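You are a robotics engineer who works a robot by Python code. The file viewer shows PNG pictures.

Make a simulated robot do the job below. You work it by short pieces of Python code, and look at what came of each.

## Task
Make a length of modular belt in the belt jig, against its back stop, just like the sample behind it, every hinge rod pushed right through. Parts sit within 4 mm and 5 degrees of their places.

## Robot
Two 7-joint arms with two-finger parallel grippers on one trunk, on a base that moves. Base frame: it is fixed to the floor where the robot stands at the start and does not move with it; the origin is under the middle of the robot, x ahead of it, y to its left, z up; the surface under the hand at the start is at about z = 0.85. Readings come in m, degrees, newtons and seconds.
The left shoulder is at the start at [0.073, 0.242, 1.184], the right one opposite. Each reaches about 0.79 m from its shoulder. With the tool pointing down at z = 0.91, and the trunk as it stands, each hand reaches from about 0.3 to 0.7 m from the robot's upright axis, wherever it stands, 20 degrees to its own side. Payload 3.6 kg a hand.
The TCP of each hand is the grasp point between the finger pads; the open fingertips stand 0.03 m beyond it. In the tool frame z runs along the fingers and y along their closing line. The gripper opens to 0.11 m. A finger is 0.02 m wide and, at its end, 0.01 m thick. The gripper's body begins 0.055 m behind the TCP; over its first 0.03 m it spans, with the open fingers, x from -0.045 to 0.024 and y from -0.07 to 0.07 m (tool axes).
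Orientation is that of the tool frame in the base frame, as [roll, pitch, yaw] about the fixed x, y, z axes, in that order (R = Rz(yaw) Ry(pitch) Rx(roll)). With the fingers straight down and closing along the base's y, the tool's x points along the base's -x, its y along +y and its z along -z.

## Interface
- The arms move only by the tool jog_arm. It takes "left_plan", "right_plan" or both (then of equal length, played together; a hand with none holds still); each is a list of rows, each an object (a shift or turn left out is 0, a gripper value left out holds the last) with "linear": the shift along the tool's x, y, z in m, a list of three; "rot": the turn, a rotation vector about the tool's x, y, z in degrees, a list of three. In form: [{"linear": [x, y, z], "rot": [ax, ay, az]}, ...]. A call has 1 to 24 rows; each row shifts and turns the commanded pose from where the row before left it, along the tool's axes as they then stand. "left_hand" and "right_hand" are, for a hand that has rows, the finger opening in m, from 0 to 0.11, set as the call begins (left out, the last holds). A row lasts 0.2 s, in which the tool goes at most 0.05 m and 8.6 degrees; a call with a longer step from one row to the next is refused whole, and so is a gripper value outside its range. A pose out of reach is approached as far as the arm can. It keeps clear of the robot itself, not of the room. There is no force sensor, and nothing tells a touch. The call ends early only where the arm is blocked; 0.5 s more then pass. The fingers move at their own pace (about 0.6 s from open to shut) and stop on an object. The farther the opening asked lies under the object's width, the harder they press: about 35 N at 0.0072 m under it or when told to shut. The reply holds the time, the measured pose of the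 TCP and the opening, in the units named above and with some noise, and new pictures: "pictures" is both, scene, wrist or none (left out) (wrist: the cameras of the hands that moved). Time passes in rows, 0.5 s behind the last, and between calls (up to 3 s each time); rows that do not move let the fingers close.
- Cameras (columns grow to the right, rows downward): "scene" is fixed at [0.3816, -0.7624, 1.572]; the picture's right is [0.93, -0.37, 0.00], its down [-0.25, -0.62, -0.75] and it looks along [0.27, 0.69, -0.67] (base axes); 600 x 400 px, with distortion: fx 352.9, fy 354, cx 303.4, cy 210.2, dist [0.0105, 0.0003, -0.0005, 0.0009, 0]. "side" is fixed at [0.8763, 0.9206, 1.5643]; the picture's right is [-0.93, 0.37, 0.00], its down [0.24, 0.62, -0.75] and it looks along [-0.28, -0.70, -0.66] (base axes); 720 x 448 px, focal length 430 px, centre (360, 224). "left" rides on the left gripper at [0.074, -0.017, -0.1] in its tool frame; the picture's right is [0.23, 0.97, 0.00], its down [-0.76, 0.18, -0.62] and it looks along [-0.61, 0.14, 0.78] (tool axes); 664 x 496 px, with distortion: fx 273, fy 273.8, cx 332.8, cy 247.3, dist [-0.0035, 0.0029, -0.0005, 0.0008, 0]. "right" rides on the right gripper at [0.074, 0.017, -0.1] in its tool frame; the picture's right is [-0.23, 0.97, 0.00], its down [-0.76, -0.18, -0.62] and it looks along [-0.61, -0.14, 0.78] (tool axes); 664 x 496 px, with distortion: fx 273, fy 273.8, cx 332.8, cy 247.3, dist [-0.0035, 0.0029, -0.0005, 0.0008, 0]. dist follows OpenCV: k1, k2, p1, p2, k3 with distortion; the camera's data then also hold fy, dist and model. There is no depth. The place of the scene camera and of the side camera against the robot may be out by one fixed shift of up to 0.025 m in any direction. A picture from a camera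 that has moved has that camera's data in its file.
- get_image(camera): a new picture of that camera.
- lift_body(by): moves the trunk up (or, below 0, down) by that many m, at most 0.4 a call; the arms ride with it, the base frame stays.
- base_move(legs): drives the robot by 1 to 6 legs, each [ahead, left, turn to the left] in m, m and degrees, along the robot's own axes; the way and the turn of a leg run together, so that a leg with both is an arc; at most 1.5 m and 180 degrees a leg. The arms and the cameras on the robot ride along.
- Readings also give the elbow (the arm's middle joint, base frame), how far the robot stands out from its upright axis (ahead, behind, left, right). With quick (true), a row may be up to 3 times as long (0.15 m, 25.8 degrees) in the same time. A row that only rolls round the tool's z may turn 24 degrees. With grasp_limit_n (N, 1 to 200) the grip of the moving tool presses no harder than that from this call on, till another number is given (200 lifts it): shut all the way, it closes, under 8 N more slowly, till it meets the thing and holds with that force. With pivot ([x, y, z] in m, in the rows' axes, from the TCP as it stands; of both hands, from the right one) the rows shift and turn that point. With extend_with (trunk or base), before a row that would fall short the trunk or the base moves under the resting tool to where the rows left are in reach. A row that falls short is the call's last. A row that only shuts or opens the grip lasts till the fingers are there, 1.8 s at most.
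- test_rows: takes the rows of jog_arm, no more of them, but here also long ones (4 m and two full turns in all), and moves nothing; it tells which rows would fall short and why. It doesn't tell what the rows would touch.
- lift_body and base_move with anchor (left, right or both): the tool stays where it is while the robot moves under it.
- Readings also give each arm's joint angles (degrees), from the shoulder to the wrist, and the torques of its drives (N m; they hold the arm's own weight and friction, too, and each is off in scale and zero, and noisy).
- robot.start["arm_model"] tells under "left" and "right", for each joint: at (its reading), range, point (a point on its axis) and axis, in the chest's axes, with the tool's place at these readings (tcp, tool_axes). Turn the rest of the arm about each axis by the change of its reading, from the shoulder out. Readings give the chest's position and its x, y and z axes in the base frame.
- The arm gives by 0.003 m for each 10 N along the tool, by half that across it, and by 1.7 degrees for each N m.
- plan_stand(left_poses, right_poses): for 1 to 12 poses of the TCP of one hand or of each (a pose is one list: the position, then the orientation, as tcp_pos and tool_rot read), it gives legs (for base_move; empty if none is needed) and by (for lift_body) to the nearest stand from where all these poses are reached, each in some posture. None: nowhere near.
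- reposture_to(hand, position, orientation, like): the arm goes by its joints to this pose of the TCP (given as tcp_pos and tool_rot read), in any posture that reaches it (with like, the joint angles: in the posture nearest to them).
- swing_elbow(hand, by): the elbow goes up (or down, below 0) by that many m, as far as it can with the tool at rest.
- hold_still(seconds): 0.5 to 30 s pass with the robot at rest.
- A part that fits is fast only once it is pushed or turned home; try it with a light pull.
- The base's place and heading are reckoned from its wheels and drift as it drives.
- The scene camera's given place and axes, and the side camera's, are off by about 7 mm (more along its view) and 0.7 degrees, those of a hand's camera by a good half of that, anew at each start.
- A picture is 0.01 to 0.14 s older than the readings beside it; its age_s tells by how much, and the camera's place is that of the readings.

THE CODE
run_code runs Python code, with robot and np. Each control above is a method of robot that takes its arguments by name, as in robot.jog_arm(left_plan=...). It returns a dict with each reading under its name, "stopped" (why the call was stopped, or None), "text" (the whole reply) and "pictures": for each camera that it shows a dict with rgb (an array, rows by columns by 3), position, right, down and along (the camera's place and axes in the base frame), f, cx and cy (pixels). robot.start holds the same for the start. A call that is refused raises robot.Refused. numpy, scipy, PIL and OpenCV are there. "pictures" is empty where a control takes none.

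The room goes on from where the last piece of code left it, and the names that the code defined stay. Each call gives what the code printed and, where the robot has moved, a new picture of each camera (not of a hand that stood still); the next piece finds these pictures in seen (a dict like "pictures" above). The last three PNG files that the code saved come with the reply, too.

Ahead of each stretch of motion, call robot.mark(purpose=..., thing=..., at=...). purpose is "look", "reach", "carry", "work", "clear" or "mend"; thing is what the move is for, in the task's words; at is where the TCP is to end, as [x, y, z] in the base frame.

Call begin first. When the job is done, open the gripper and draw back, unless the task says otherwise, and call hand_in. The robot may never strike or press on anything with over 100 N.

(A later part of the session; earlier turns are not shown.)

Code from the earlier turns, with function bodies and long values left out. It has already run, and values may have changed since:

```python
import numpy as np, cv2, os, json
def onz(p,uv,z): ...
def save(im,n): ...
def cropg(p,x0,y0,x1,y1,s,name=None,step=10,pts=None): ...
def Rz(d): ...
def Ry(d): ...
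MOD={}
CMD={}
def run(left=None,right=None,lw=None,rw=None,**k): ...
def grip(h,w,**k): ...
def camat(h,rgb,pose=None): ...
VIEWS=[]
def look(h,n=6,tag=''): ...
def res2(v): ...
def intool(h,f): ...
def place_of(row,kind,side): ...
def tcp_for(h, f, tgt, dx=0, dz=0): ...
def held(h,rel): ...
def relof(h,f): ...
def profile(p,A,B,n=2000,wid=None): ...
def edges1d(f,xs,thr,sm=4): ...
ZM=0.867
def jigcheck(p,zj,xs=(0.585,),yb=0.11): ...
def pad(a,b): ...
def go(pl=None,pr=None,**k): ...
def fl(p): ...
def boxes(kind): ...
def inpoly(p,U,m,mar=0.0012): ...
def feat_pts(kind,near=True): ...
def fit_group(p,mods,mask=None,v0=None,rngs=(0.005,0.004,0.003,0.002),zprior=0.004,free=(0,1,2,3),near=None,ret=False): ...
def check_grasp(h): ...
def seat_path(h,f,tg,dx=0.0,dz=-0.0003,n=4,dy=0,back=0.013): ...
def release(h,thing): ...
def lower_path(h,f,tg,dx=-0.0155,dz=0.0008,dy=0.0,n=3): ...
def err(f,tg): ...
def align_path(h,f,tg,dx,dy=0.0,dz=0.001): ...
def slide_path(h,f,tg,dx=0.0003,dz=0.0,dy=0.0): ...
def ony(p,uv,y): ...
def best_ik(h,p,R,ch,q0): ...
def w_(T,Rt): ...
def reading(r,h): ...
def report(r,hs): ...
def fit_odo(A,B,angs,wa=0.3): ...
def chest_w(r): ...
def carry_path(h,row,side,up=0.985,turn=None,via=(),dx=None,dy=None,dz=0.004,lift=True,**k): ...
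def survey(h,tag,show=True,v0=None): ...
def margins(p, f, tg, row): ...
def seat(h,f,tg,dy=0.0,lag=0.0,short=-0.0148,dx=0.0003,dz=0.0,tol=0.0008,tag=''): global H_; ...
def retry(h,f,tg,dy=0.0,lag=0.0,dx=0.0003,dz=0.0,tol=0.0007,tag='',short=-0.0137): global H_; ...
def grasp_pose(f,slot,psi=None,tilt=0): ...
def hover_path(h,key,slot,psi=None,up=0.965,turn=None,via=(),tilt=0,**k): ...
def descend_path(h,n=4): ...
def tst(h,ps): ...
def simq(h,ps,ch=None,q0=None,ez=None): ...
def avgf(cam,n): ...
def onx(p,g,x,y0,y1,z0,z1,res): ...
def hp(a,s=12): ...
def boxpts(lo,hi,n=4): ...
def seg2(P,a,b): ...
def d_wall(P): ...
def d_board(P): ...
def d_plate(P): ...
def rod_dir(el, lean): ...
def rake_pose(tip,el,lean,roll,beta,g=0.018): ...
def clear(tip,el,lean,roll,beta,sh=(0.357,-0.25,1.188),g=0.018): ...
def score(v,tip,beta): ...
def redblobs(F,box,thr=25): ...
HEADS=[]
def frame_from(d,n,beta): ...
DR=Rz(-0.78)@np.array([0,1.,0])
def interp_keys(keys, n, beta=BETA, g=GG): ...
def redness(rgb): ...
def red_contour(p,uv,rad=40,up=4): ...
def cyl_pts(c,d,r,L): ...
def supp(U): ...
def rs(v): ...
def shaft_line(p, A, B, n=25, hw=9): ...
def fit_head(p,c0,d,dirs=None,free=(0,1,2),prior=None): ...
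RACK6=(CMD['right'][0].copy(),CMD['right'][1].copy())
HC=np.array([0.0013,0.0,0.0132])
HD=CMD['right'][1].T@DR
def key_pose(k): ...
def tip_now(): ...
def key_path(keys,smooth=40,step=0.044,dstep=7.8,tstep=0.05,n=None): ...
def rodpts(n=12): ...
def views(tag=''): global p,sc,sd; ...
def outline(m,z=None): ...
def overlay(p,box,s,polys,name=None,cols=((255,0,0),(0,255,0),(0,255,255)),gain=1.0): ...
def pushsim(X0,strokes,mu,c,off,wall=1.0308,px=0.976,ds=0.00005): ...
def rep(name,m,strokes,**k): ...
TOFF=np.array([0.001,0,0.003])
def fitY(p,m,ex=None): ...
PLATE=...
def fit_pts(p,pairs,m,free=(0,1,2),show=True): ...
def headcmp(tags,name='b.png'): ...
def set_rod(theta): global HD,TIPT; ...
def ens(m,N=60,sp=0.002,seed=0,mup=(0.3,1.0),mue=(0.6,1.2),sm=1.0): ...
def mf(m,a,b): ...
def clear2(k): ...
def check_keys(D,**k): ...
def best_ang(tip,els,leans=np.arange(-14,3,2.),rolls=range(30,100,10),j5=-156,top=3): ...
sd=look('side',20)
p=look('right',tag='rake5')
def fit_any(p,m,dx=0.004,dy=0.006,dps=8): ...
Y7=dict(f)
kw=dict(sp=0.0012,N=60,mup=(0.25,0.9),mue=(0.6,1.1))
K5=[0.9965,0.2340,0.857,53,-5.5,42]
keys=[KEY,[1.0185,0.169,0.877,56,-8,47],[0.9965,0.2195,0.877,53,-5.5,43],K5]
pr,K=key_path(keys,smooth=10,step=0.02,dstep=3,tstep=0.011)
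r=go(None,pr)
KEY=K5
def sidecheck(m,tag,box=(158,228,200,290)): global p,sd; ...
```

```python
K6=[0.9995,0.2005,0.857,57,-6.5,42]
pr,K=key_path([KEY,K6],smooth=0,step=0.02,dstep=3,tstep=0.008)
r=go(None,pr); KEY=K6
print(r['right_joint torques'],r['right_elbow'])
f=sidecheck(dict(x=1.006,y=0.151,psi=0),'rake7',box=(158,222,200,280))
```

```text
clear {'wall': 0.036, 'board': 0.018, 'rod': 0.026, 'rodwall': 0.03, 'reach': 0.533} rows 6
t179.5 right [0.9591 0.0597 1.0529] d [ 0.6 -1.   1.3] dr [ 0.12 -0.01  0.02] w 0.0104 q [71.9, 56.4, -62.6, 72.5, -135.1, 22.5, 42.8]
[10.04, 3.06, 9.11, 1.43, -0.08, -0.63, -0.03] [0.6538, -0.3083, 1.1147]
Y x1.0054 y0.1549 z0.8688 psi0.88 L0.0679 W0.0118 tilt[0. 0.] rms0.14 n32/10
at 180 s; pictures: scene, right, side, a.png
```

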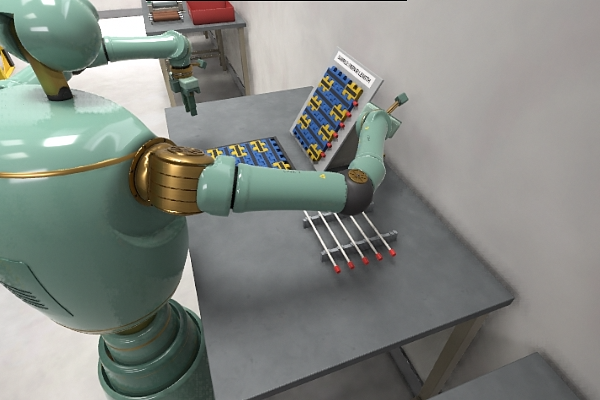

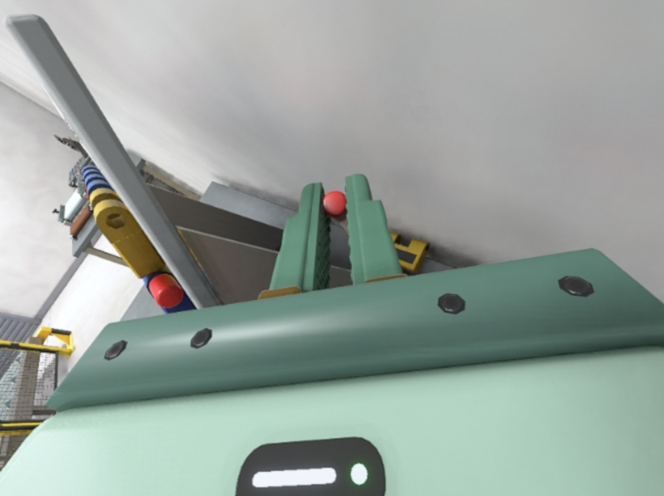

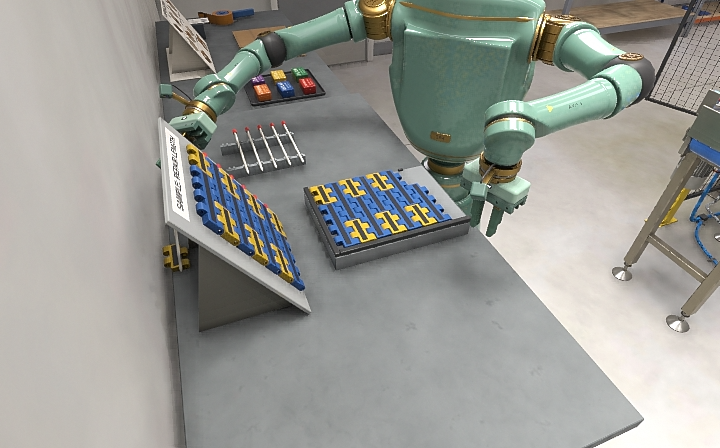

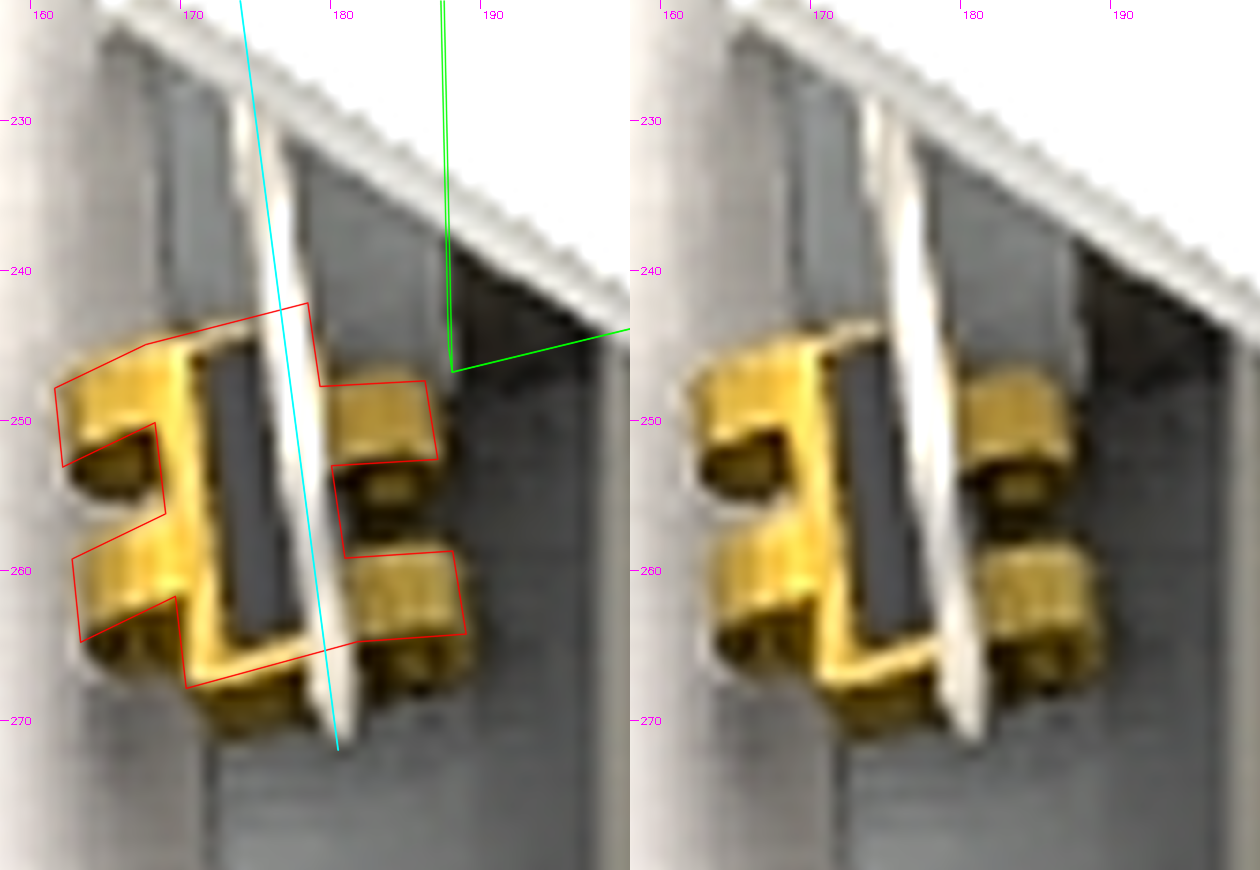

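```python
K7=[1.0005,0.150,0.857,60,-7,45]
pr,K=key_path([KEY,[1.0007,0.185,0.857,58,-6.6,43],K7],smooth=10,step=0.02,dstep=3,tstep=0.009)
r=go(None,pr); KEY=K7
print(r['right_joint torques'],r['right_elbow'])
sd=look('side',20); p=look('right',tag='rake8'); m=dict(kind='Y',x=1.0055,y=0.105,psi=0,z=0.8688)
a=overlay(sd,(158,215,200,270),15,[outline(m),PLATE,rodpts()],gain=1.8); b=overlay(sd,(158,215,200,270),15,[],gain=1.8); save(np.hstack([a,b]),'a.png')
overlay(p,(300,190,480,300),8,[outline(dict(m,z=0.867))],'b.png',gain=1.4);
```

```text
clear {'wall': 0.036, 'board': 0.028, 'rod': 0.022, 'rodwall': 0.029, 'reach': 0.519} rows 7
t181.4 right [0.9587 0.0219 1.0592] d [2.1 0.  0.4] dr [ 0.24 -0.28 -0.02] w 0.0104 q [69.8, 61.9, -59.7, 79.3, -142.2, 30.4, 48.0]
[9.83, 2.97, 9.17, 1.0, -0.22, -0.57, -0.08] [0.6505, -0.3394, 1.1223]
at 181 s; pictures: scene, right, side, a.png, b.png
```

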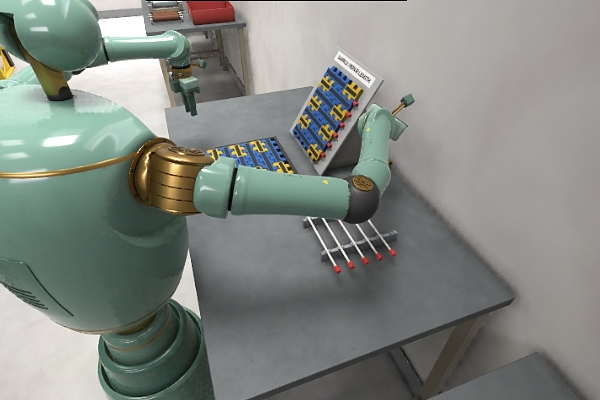

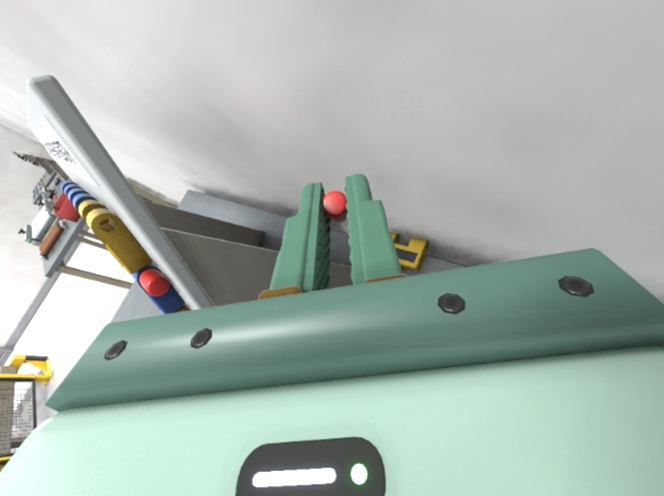

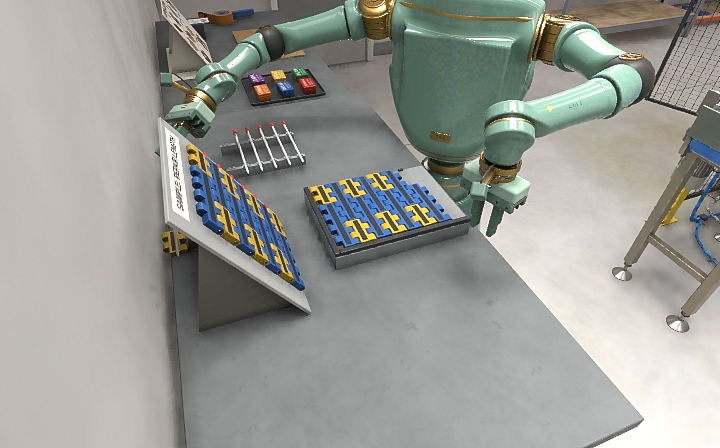

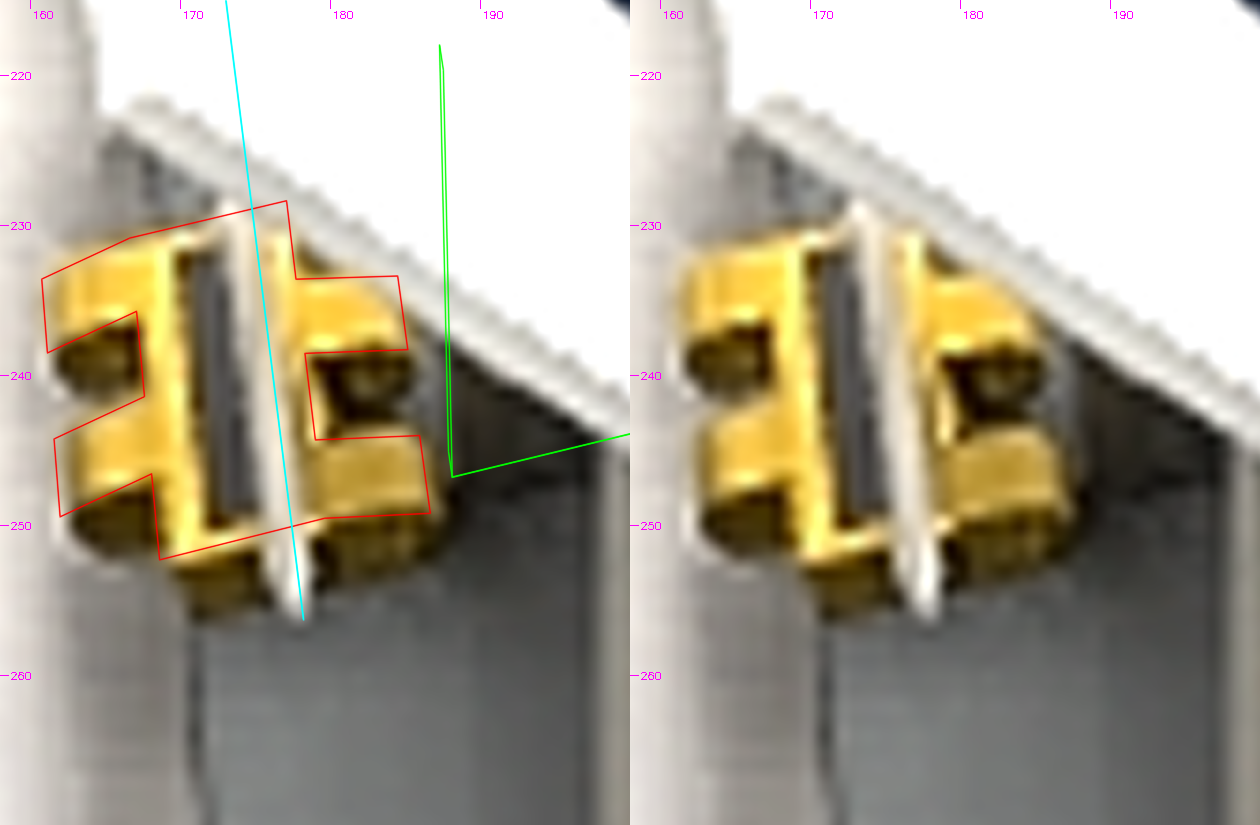

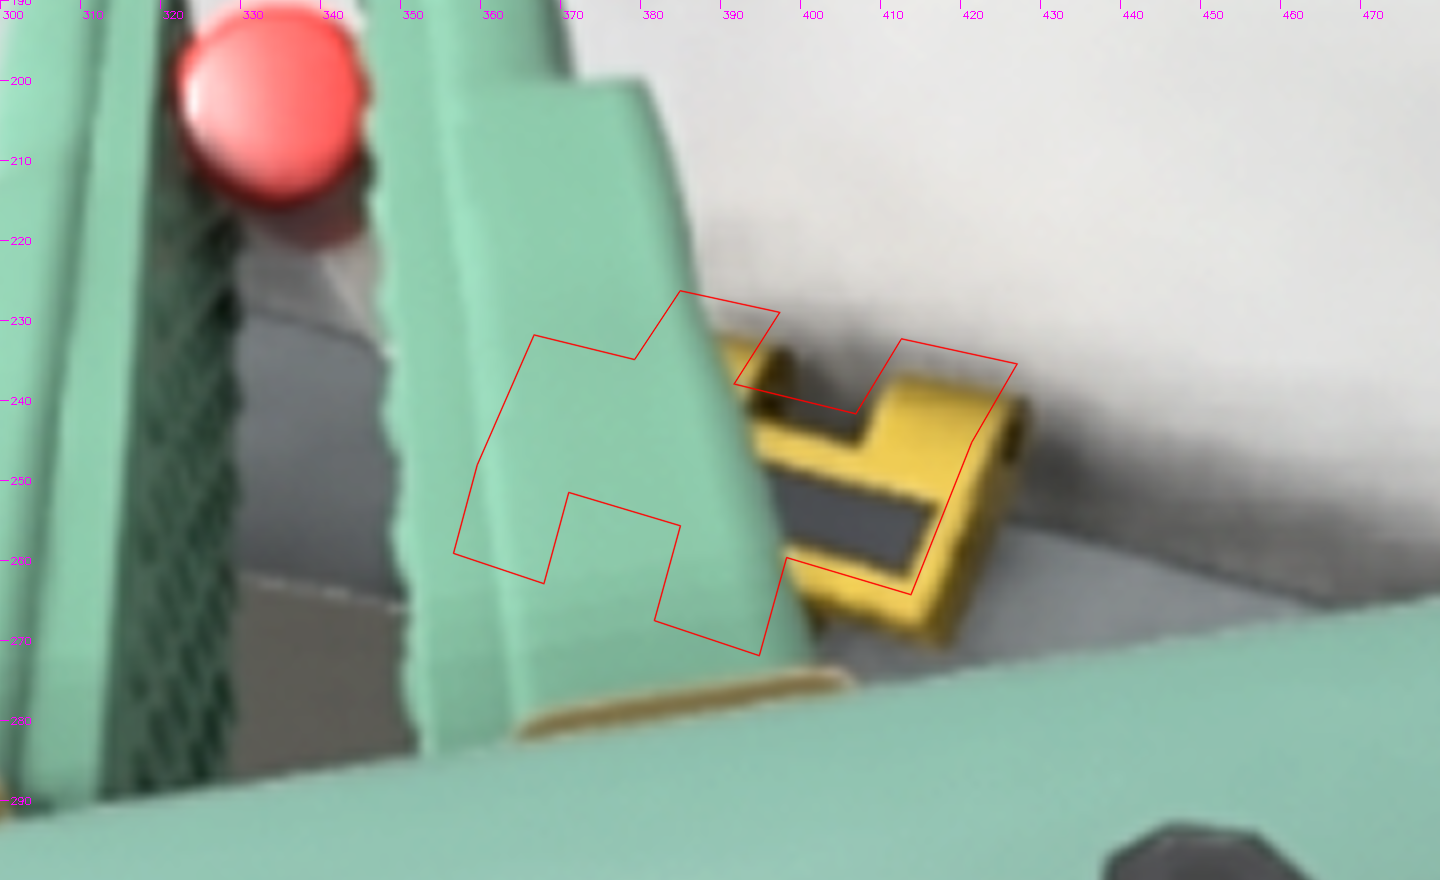

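```python
m=dict(kind='Y',x=1.005,y=0.070,psi=0,z=0.8688)
kw=dict(sp=0.001,N=60,mup=(0.25,0.9),mue=(0.6,1.1),sm=3)
c0=mf(m,0.0146,0.0214); s0=mf(m,0.018,0.03)
for ang in (28,32,36,40,45):
    d=-np.array([np.sin(np.radians(ang)),np.cos(np.radians(ang))])
    for L in (0.06,0.125):
        rep('%d %.3f'%(ang,L),m,[[s0,c0+[0.001,0.001],c0+L*d]],**kw)
```

```text
28 0.060 x [0.9684 0.9732 0.9757] y [0.0173 0.0201 0.0255] psi [-26.6 -10.6  -2.3] jam 0.00
28 0.125 x [0.9351 0.9378 0.9431] y [-0.0378 -0.0275 -0.0063] psi [-84.8 -36.4  -8.5] jam 0.00
32 0.060 x [0.9661 0.9716 0.9736] y [0.0186 0.0205 0.025 ] psi [-20.   -5.1   2.4] jam 0.00
32 0.125 x [0.9286 0.9348 0.9392] y [-0.0366 -0.032  -0.0092] psi [-70.2 -13.1   2.6] jam 0.00
36 0.060 x [0.9659 0.9697 0.9719] y [0.0199 0.0215 0.0244] psi [-11.3   0.1   5.6] jam 0.00
36 0.125 x [0.9221 0.9316 0.9375] y [-0.0339 -0.0312 -0.0162] psi [-42.   -0.   13.2] jam 0.00
40 0.060 x [0.966  0.9685 0.9712] y [0.0211 0.0228 0.0243] psi [-3.   5.4 12.3] jam 0.00
40 0.125 x [0.9241 0.9325 0.9435] y [-0.031 -0.029 -0.025] psi [-3.8 18.4 43.6] jam 0.00
45 0.060 x [0.9658 0.9678 0.9714] y [0.0232 0.0248 0.026 ] psi [ 6.5 13.4 21.2] jam 0.00
45 0.125 x [0.9292 0.9374 0.9507] y [-0.0242 -0.022  -0.0141] psi [28.4 49.  80. ] jam 0.00
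at 181 s; pictures: none, as the robot has not moved
```

```python
Ka=[1.0005,0.1145,0.857,60,-7,47]
pr1,K=key_path([KEY,Ka],smooth=0,step=0.02,dstep=3,tstep=0.011)
Kb=[1.0235,0.1205,0.858,60,-9,42]
pr2,K=key_path([Ka,[1.004,0.121,0.858,60,-7.3,46],Kb],smooth=10,step=0.02,dstep=3,tstep=0.012)
d=-np.array([np.sin(np.radians(35)),np.cos(np.radians(35))]); tipc=c0+[0.0016,0.0058]
Kc=list(tipc+0.06*d)+[0.858,60,-8,46]
pr3,K=key_path([Kb,[1.0232,tipc[1]+0.002,0.858,60,-9,42],list(tipc+0.004*d)+[0.858,60,-9,42],Kc],smooth=8,step=0.02,dstep=3,tstep=0.010)
pr=pr1+pr2+pr3; print(len(pr)); print(np.round(simq('right',pr)[::2]))
r=go(None,pr); KEY=Kc
print(r['right_joint torques'],r['right_elbow'])
p=look('right',tag='rake9'); sc=look('scene',12); m=dict(kind='Y',x=0.970,y=0.0215,psi=0,z=0.867)
overlay(p,(300,190,480,300),8,[outline(m)],'b.png',gain=1.2); overlay(sc,(355,140,425,200),14,[outline(m),rodpts()],'a.png',gain=1.2);
```

```text
clear {'wall': 0.038, 'board': 0.053, 'rod': 0.02, 'rodwall': 0.029, 'reach': 0.499} rows 5
clear {'wall': 0.023, 'board': 0.072, 'rod': 0.02, 'rodwall': 0.006, 'reach': 0.502} rows 4
clear {'wall': 0.023, 'board': 0.072, 'rod': 0.042, 'rodwall': 0.006, 'reach': 0.502} rows 10
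19
[[  69.   63.  -60.   80. -142.   31.   48.    0.]
 [  68.   65.  -59.   82. -142.   31.   50.    0.]
 [  67.   67.  -59.   83. -141.   30.   50.    0.]
 [  68.   66.  -59.   81. -141.   29.   49.    0.]
 [  68.   65.  -60.   79. -140.   27.   47.    0.]
 [  68.   67.  -60.   80. -138.   26.   47.    0.]
 [  66.   70.  -59.   83. -138.   25.   49.    0.]
 [  63.   74.  -58.   87. -140.   25.   53.    0.]
 [  61.   77.  -57.   91. -142.   25.   57.    0.]
 [  59.   80.  -56.   93. -143.   25.   60.    0.]]
t185.6 right [ 0.9384 -0.0792  1.0617] d [ 0.  -0.1  2.3] dr [-0.1  -0.31  0.11] w 0.0104 q [57.7, 79.6, -54.1, 93.2, -142.1, 25.4, 58.4]
[6.39, 6.25, 9.63, 0.23, -0.22, -0.57, -0.13] [0.6147, -0.4243, 1.1496]
at 186 s; pictures: scene, right, side, b.png, a.png
```

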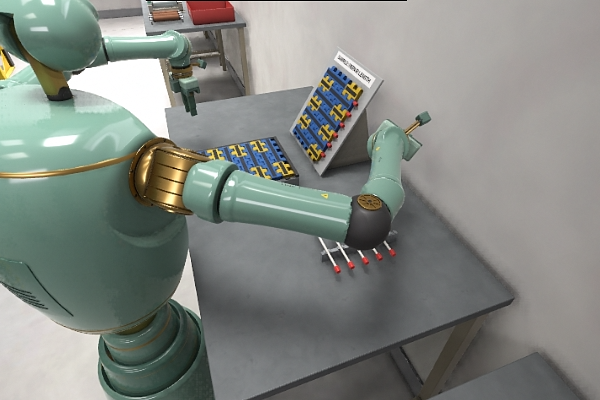

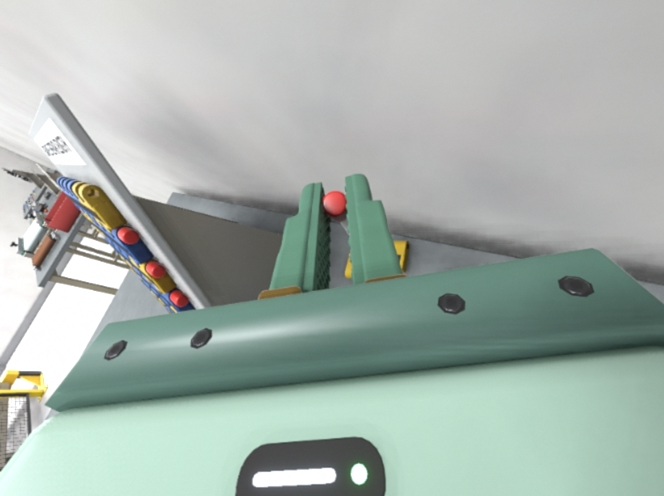

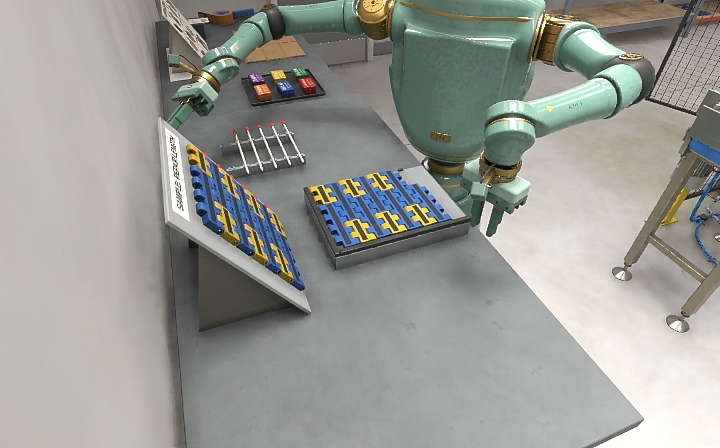

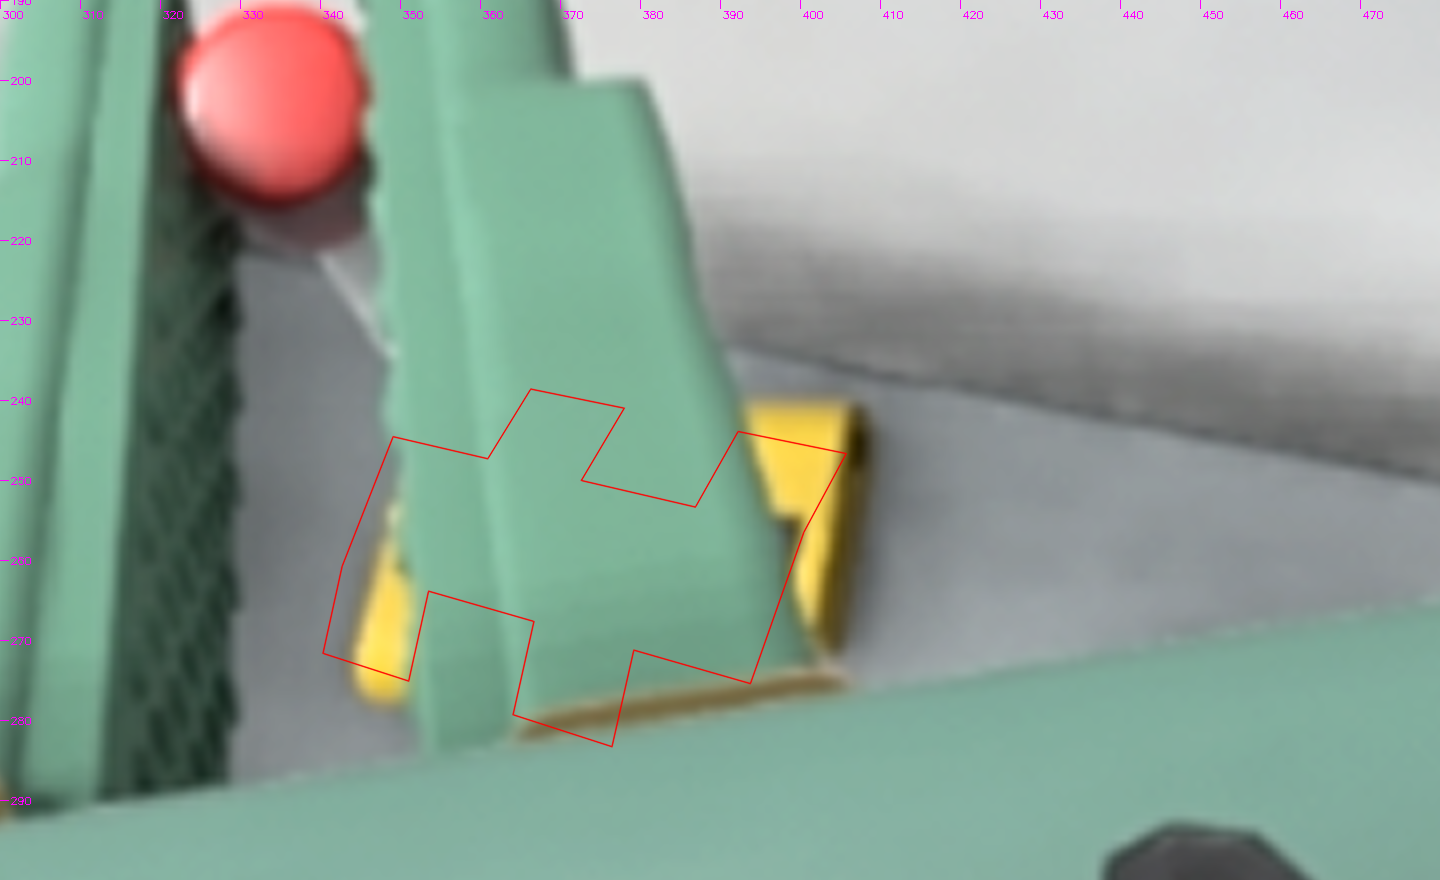

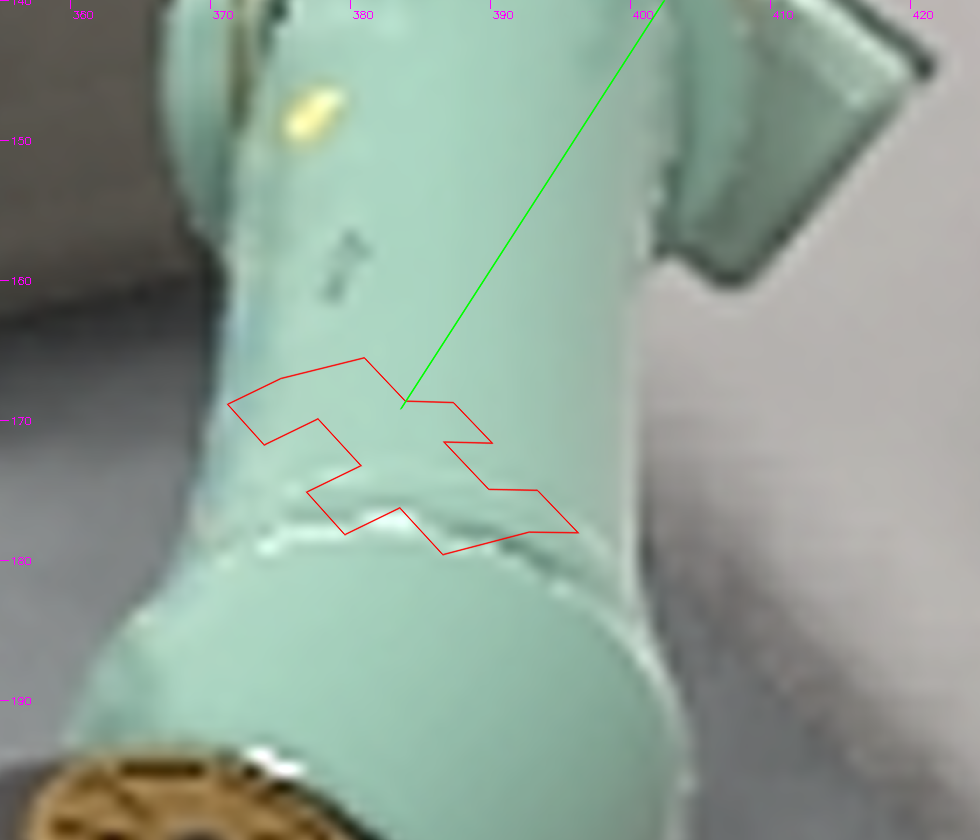

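```python
pin=np.array(KEY[:2])-[0.0016,0.0058]; ce=pin-(Rz(13)@[0.0146,0.0214,0])[:2]; m=dict(kind='Y',x=ce[0],y=ce[1],psi=13,z=0.867); print(ce)
kw=dict(sp=0.0002,N=60,mup=(0.25,0.9),mue=(0.6,1.1),sm=1)
for ang in (15,20,25,30,35):
    d=-np.array([np.sin(np.radians(ang)),np.cos(np.radians(ang))])
    rep('%d'%ang,m,[[pin,pin+0.08*d]],**kw)
d1=-np.array([np.sin(np.radians(12)),np.cos(np.radians(12))]); d2=-np.array([np.sin(np.radians(42)),np.cos(np.radians(42))])
rep('two',m,[[pin,pin+0.025*d1,pin+0.025*d1+0.055*d2]],**kw)
```

```text
[0.9758 0.0181]
15 x [0.9464 0.9507 0.9533] y [-0.0585 -0.0569 -0.0535] psi [-10.6   2.1   9.5] jam 0.00
20 x [0.9441 0.9475 0.9495] y [-0.0575 -0.0567 -0.0546] psi [ 1.8 10.9 16.2] jam 0.00
25 x [0.9415 0.9444 0.9459] y [-0.0557 -0.0551 -0.0543] psi [11.6 18.7 22.7] jam 0.00
30 x [0.9407 0.9431 0.9474] y [-0.0531 -0.0528 -0.0525] psi [23.8 30.1 38.9] jam 0.00
35 x [0.9393 0.9425 0.9484] y [-0.0495 -0.0489 -0.0474] psi [34.4 41.6 54.5] jam 0.00
two x [0.9368 0.9409 0.9437] y [-0.0492 -0.0488 -0.0483] psi [19.2 29.5 35.4] jam 0.00
at 186 s; pictures: none, as the robot has not moved
```

```python
d=-np.array([np.sin(np.radians(27)),np.cos(np.radians(27))])
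Kd=list(np.array(KEY[:2])+0.103*d)+[0.858,58,-5,55]
pr,K=key_path([KEY,Kd],smooth=0,step=0.03,dstep=3,tstep=0.014); print(np.round(simq('right',pr)[::2]))
r=go(None,pr); KEY=Kd
p=look('right',tag='rake10'); sd=look('side',10); m=dict(kind='Y',x=0.934,y=-0.074,psi=25,z=0.867)
overlay(p,(300,190,480,300),8,[outline(m)],'b.png',gain=1.2); overlay(sd,(170,150,240,215),14,[outline(m),rodpts()],'a.png',gain=1.0);
```

```text
clear {'wall': 0.055, 'board': 0.139, 'rod': 0.069, 'rodwall': 0.042, 'reach': 0.456} rows 9
[[  57.   81.  -54.   94. -142.   24.   60.    0.]
 [  54.   86.  -54.   97. -141.   21.   65.    0.]
 [  51.   91.  -55.   99. -141.   16.   71.    0.]
 [  51.   96.  -58.  101. -142.   12.   78.    0.]
 [  52.  100.  -62.  102. -144.    8.   83.    0.]]
t187.9 right [ 0.9036 -0.1786  1.0563] d [-0.3 -0.2 -0.8] dr [-0.09 -0.05  0.2 ] w 0.0104 q [53.2, 99.5, -62.7, 102.1, -141.7, 8.0, 81.1]
at 188 s; pictures: scene, right, side, b.png, a.png
```

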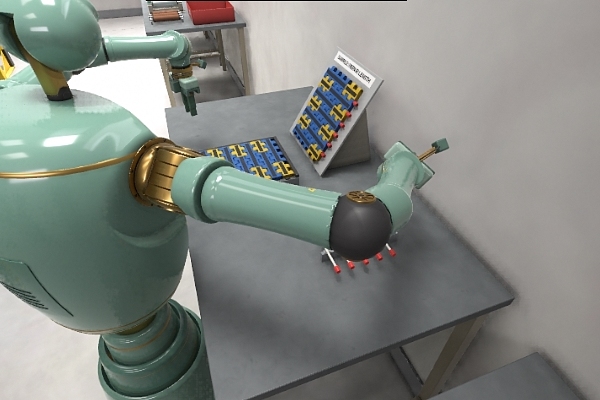

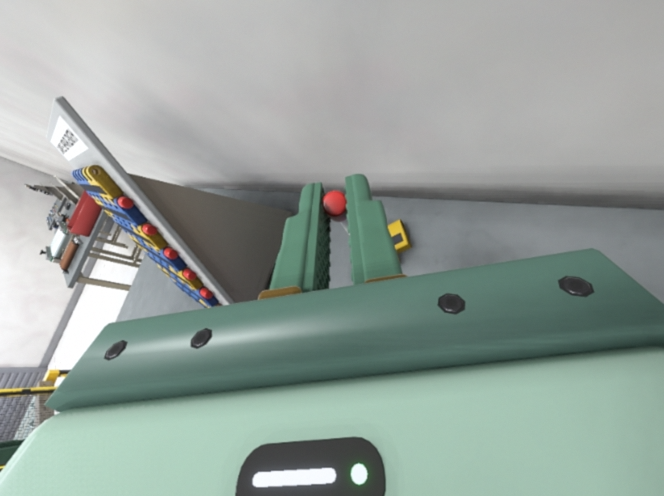

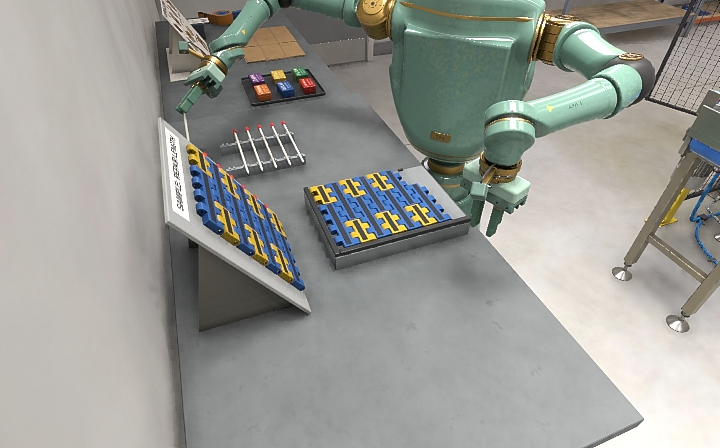

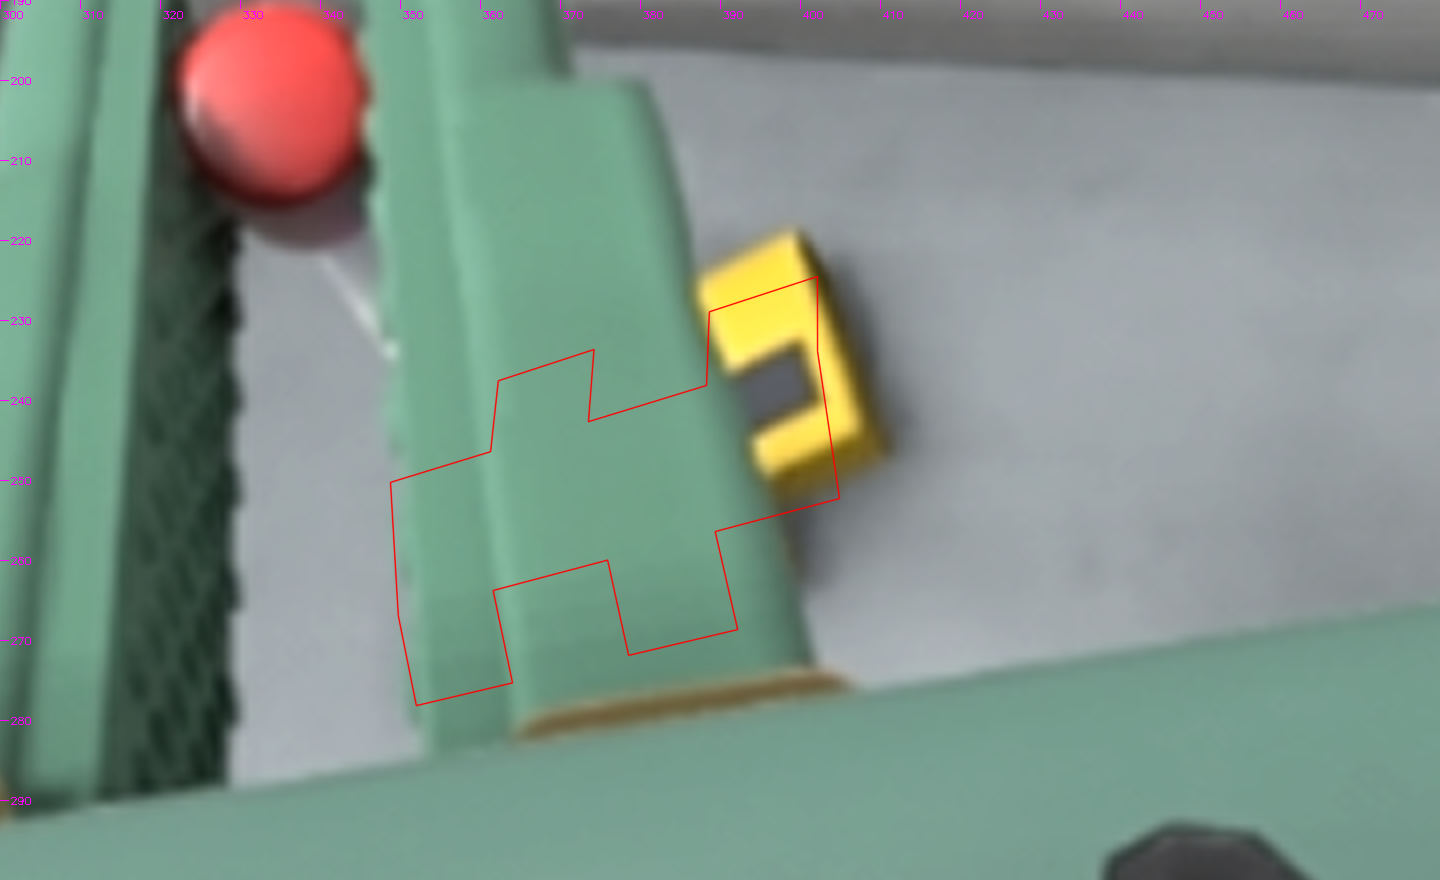

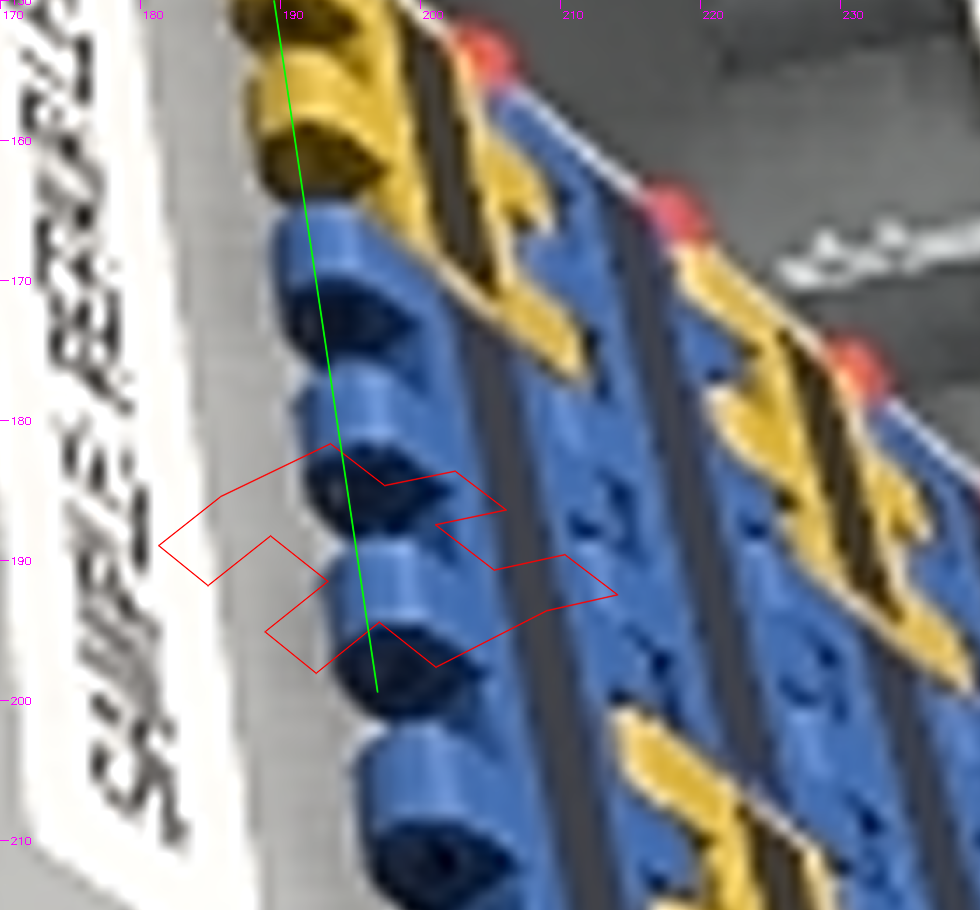

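```python
set_rod(1.45)
Hrack=RACK6[0]+RACK6[1]@HC+[-0.001,0,0]
Rr=RACK6[1]@Ry(-1.45); print(Rr@HD,DR)
tipr=Hrack+0.2365*DR+TOFF
KR=[tipr[0],tipr[1],tipr[2]+0.012,-1.45,-0.78,180]
T_,R_=key_pose(KR); print(np.round(R_@HD,4),T_+R_@HC-Hrack)
if abs((R_@HD)[2])>0.01: KR[3]=1.45; T_,R_=key_pose(KR); print(np.round(R_@HD,4),T_+R_@HC-Hrack)
keys=[KEY,[KEY[0]+0.004,KEY[1]+0.002,0.90,56,-5,66],[0.90,-0.05,0.925,30,-4,120],[tipr[0],tipr[1],0.93,KR[3]+1,-0.78,180],KR]
pr,K=key_path(keys,smooth=25,step=0.045,dstep=8.2,tstep=0.035); print(np.round(simq('right',pr))); tst('right',pr)
```

```text
[0.0136 0.9999 0.    ] [0.0136 0.9999 0.    ]
[ 0.0136  0.9999 -0.    ] [-0.    -0.     0.012]
clear {'wall': 0.089, 'board': 0.23, 'rod': 0.149, 'rodwall': 0.085, 'reach': 0.538} rows 18
[[  52.  100.  -59.  104. -139.   14.   80.    0.]
 [  53.  102.  -55.  106. -137.   23.   82.    0.]
 [  56.  103.  -59.  108. -140.   26.   91.    0.]
 [  58.  105.  -62.  110. -141.   28.   99.    0.]
 [  60.  106.  -63.  111. -139.   30.  104.    0.]
 [  60.  107.  -64.  111. -135.   31.  108.    0.]
 [  60.  108.  -65.  111. -129.   32.  110.    0.]
 [  59.  109.  -65.  110. -121.   32.  109.    0.]
 [  59.  110.  -65.  109. -111.   32.  107.    0.]
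 [  59.  111.  -67.  106.  -99.   33.  102.    0.]
 [  60.  110.  -70.  103.  -87.   34.   95.    0.]
 [  63.  110.  -73.  100.  -76.   38.   88.    0.]
 [  65.  108.  -77.   95.  -67.   43.   81.    0.]
 [  67.  107.  -80.   90.  -60.   49.   75.    0.]
 [  68.  104.  -83.   84.  -53.   57.   69.    0.]
 [  68.  101.  -86.   76.  -48.   65.   64.    0.]
 [  67.   96.  -92.   67.  -41.   73.   56.    0.]
 [  66.   93.  -95.   64.  -36.   73.   51.    0.]]
test: every row is in reach
at 188 s; pictures: scene, side
```

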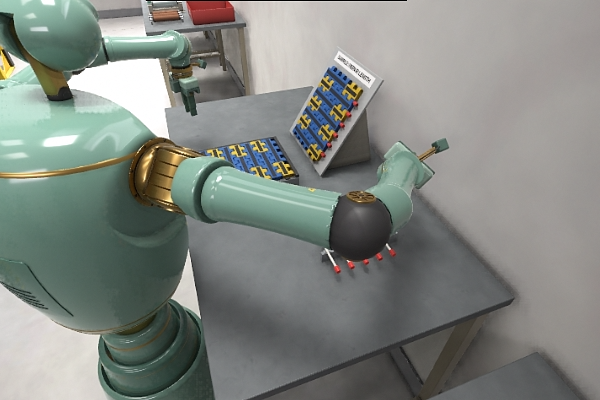

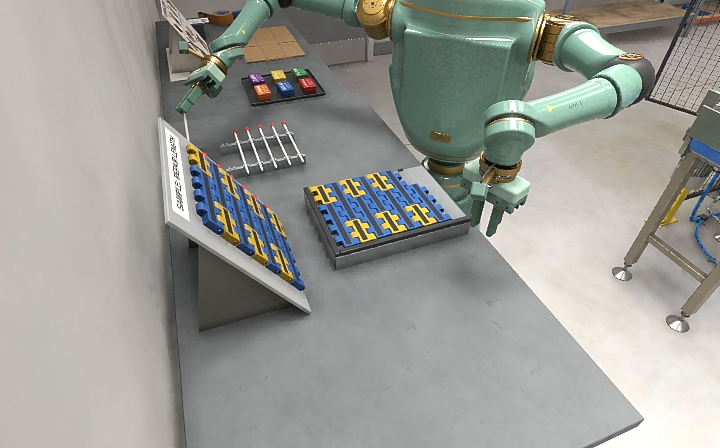

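```python
robot.mark(purpose='carry',thing='hinge rod back to its rack',at=fl(pr[-1][0]-[0,0,0.012]))
r=go(None,pr); KEY=KR
p=look('right',tag='backrod'); sd=look('side',15); sc=look('scene',15)
c5,e=fit_head(p,np.array([0.7975,-0.309,0.8845]),DR); c4,e4=fit_head(p,np.array([0.7595,-0.3085,0.8845]),DR); print(c5,e,c4,e4,'held head',CMD['right'][0]+CMD['right'][1]@HC)
pg=camat('right',[v for v in VIEWS if v['tag']=='grrod6'][-1]['rgb'],RACK6); print('at pick',fit_head(pg,np.array([0.7975,-0.309,0.8845]),DR),fit_head(pg,np.array([0.7595,-0.3085,0.8845]),DR),RACK6[0]+RACK6[1]@HC)
old=np.array([HEADS[5],[0.8364,-0.0709,0.8874]])
overlay(sd,(205,110,265,190),12,[old+[0,0,0.012]],'a.png'); cropg(p,280,140,460,290,6,'b.png');
```

```text
t191.9 right [ 0.8347 -0.3195  0.9061] d [-0.  -1.5 -0.7] dr [ 0.16 -0.09 -0.18] w 0.0104 q [66.8, 93.6, -95.2, 64.4, -36.4, 72.9, 51.3]
[ 0.7969 -0.3071  0.8862] 0.24349558902962123 [ 0.7594 -0.3078  0.8866] 0.1576514183544137 held head [ 0.8349 -0.3093  0.8968]
at pick (array([ 0.7972, -0.308 ,  0.8848]), np.float64(0.36219604204238764)) (array([ 0.7599, -0.3087,  0.8852]), np.float64(0.16198988615597942)) [ 0.8359 -0.3093  0.8848]
at 192 s; pictures: scene, right, side, a.png, b.png
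```

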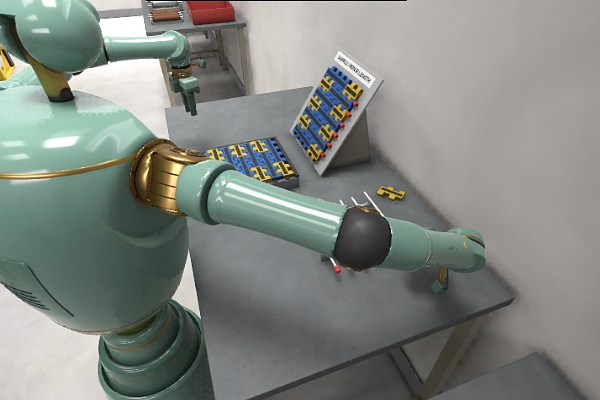

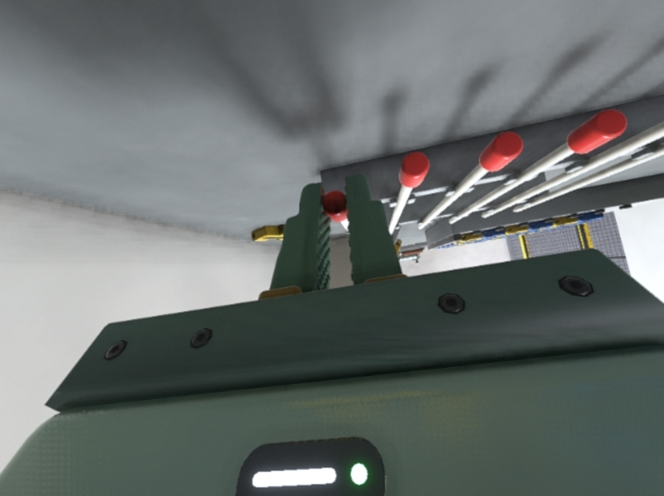

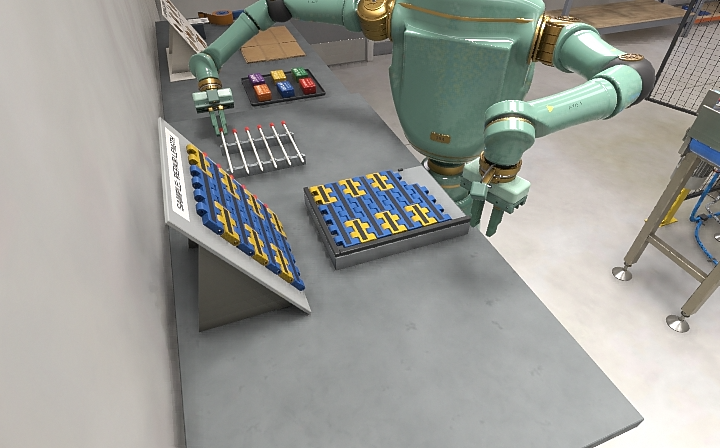

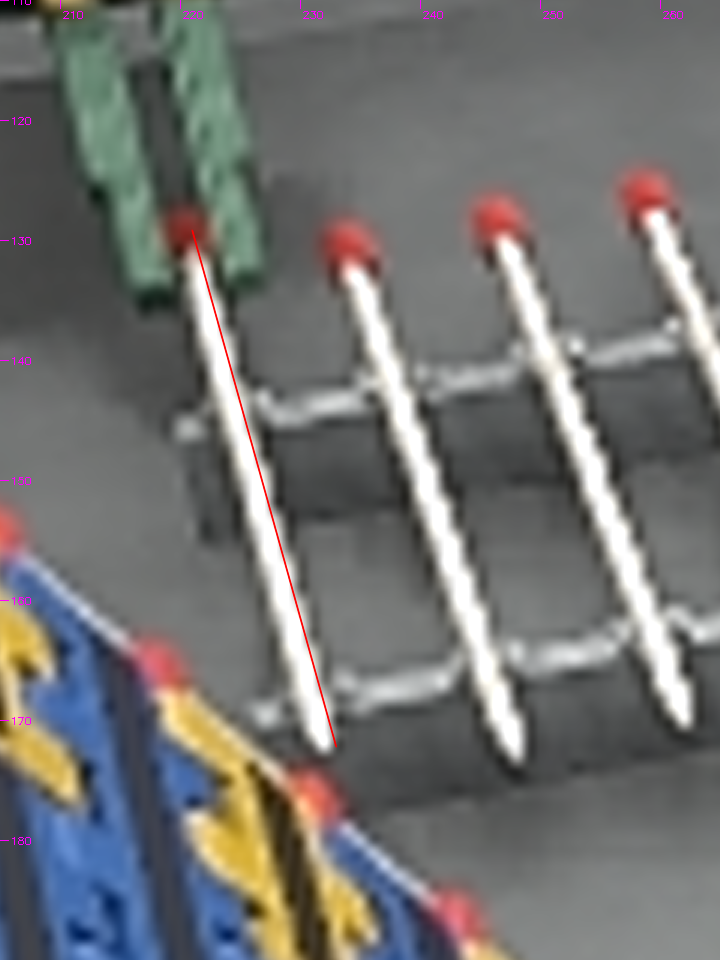

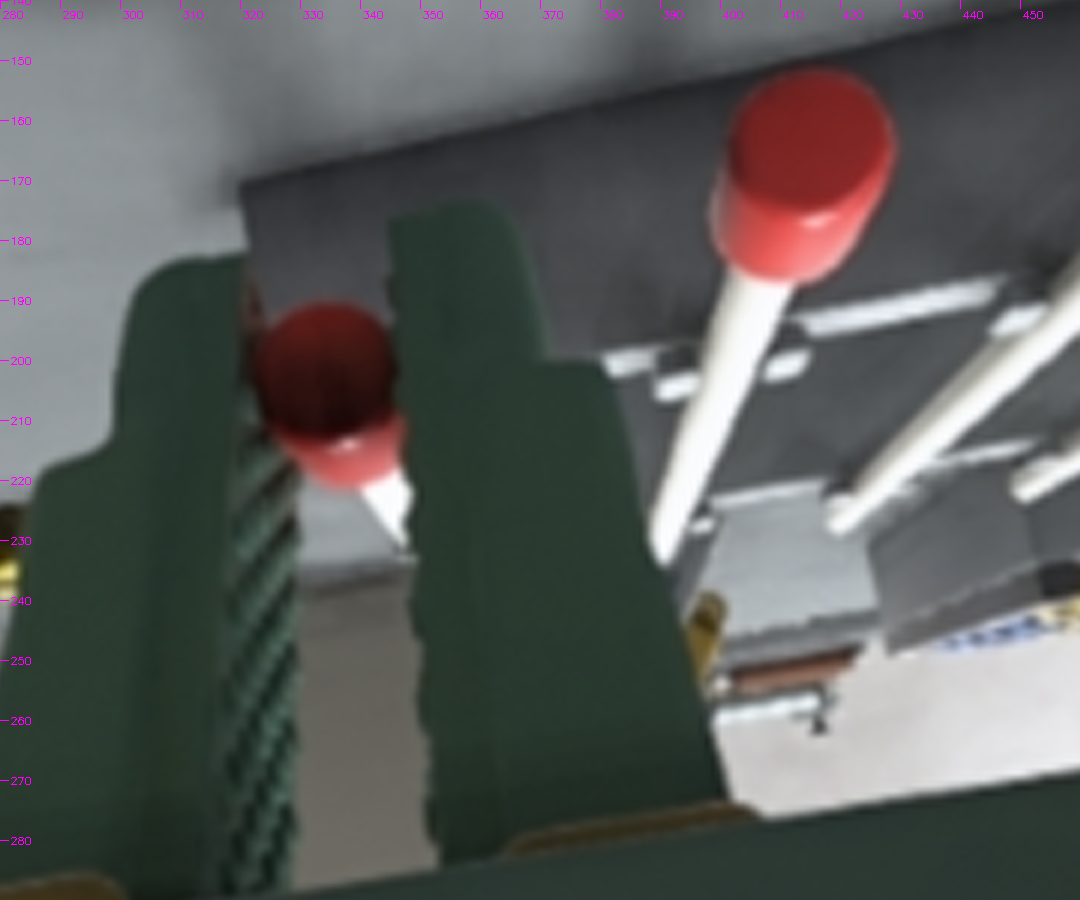

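```python
T,R=CMD['right']
r=run(right=[(T+[-0.0003,0.0005,-0.005],R),(T+[-0.0005,0.001,-0.0103],R)])
robot.mark(purpose='clear',thing='hinge rod',at=fl(T+[0,-0.03,0.05]))
r=grip('right',0.027)
p=look('right',tag='relrod'); cropg(p,280,140,460,290,6,'b.png')
sc=look('scene',15); X=onz(sc,[[391,193]],0.8688); print(X)
f=fit_any(sc,dict(x=0.94,y=-0.073,psi=37)); MOD['Y7']=dict(f,z=ZM)
overlay(sc,(370,175,415,210),20,[outline(f)],'a.png');
```

```text
t192.7 right [ 0.8351 -0.317   0.8951] d [ 0.8 -0.  -1.5] dr [ 0.12 -0.16 -0.09] w 0.0104 q [65.9, 92.4, -96.2, 63.4, -34.4, 72.1, 49.8]
t193.2 right [ 0.8353 -0.3166  0.8955] d [ 1.1  0.4 -1. ] dr [ 0.17 -0.04 -0.05] w 0.0273 q [65.9, 92.4, -96.1, 63.4, -34.5, 72.3, 49.9]
[[ 0.9341 -0.0824  0.8688]]
Y x0.9388 y-0.0764 z0.8688 psi35.25 L0.0679 W0.0118 tilt[0. 0.] rms0.18 n54/10
at 193 s; pictures: scene, right, side, b.png, a.png
```

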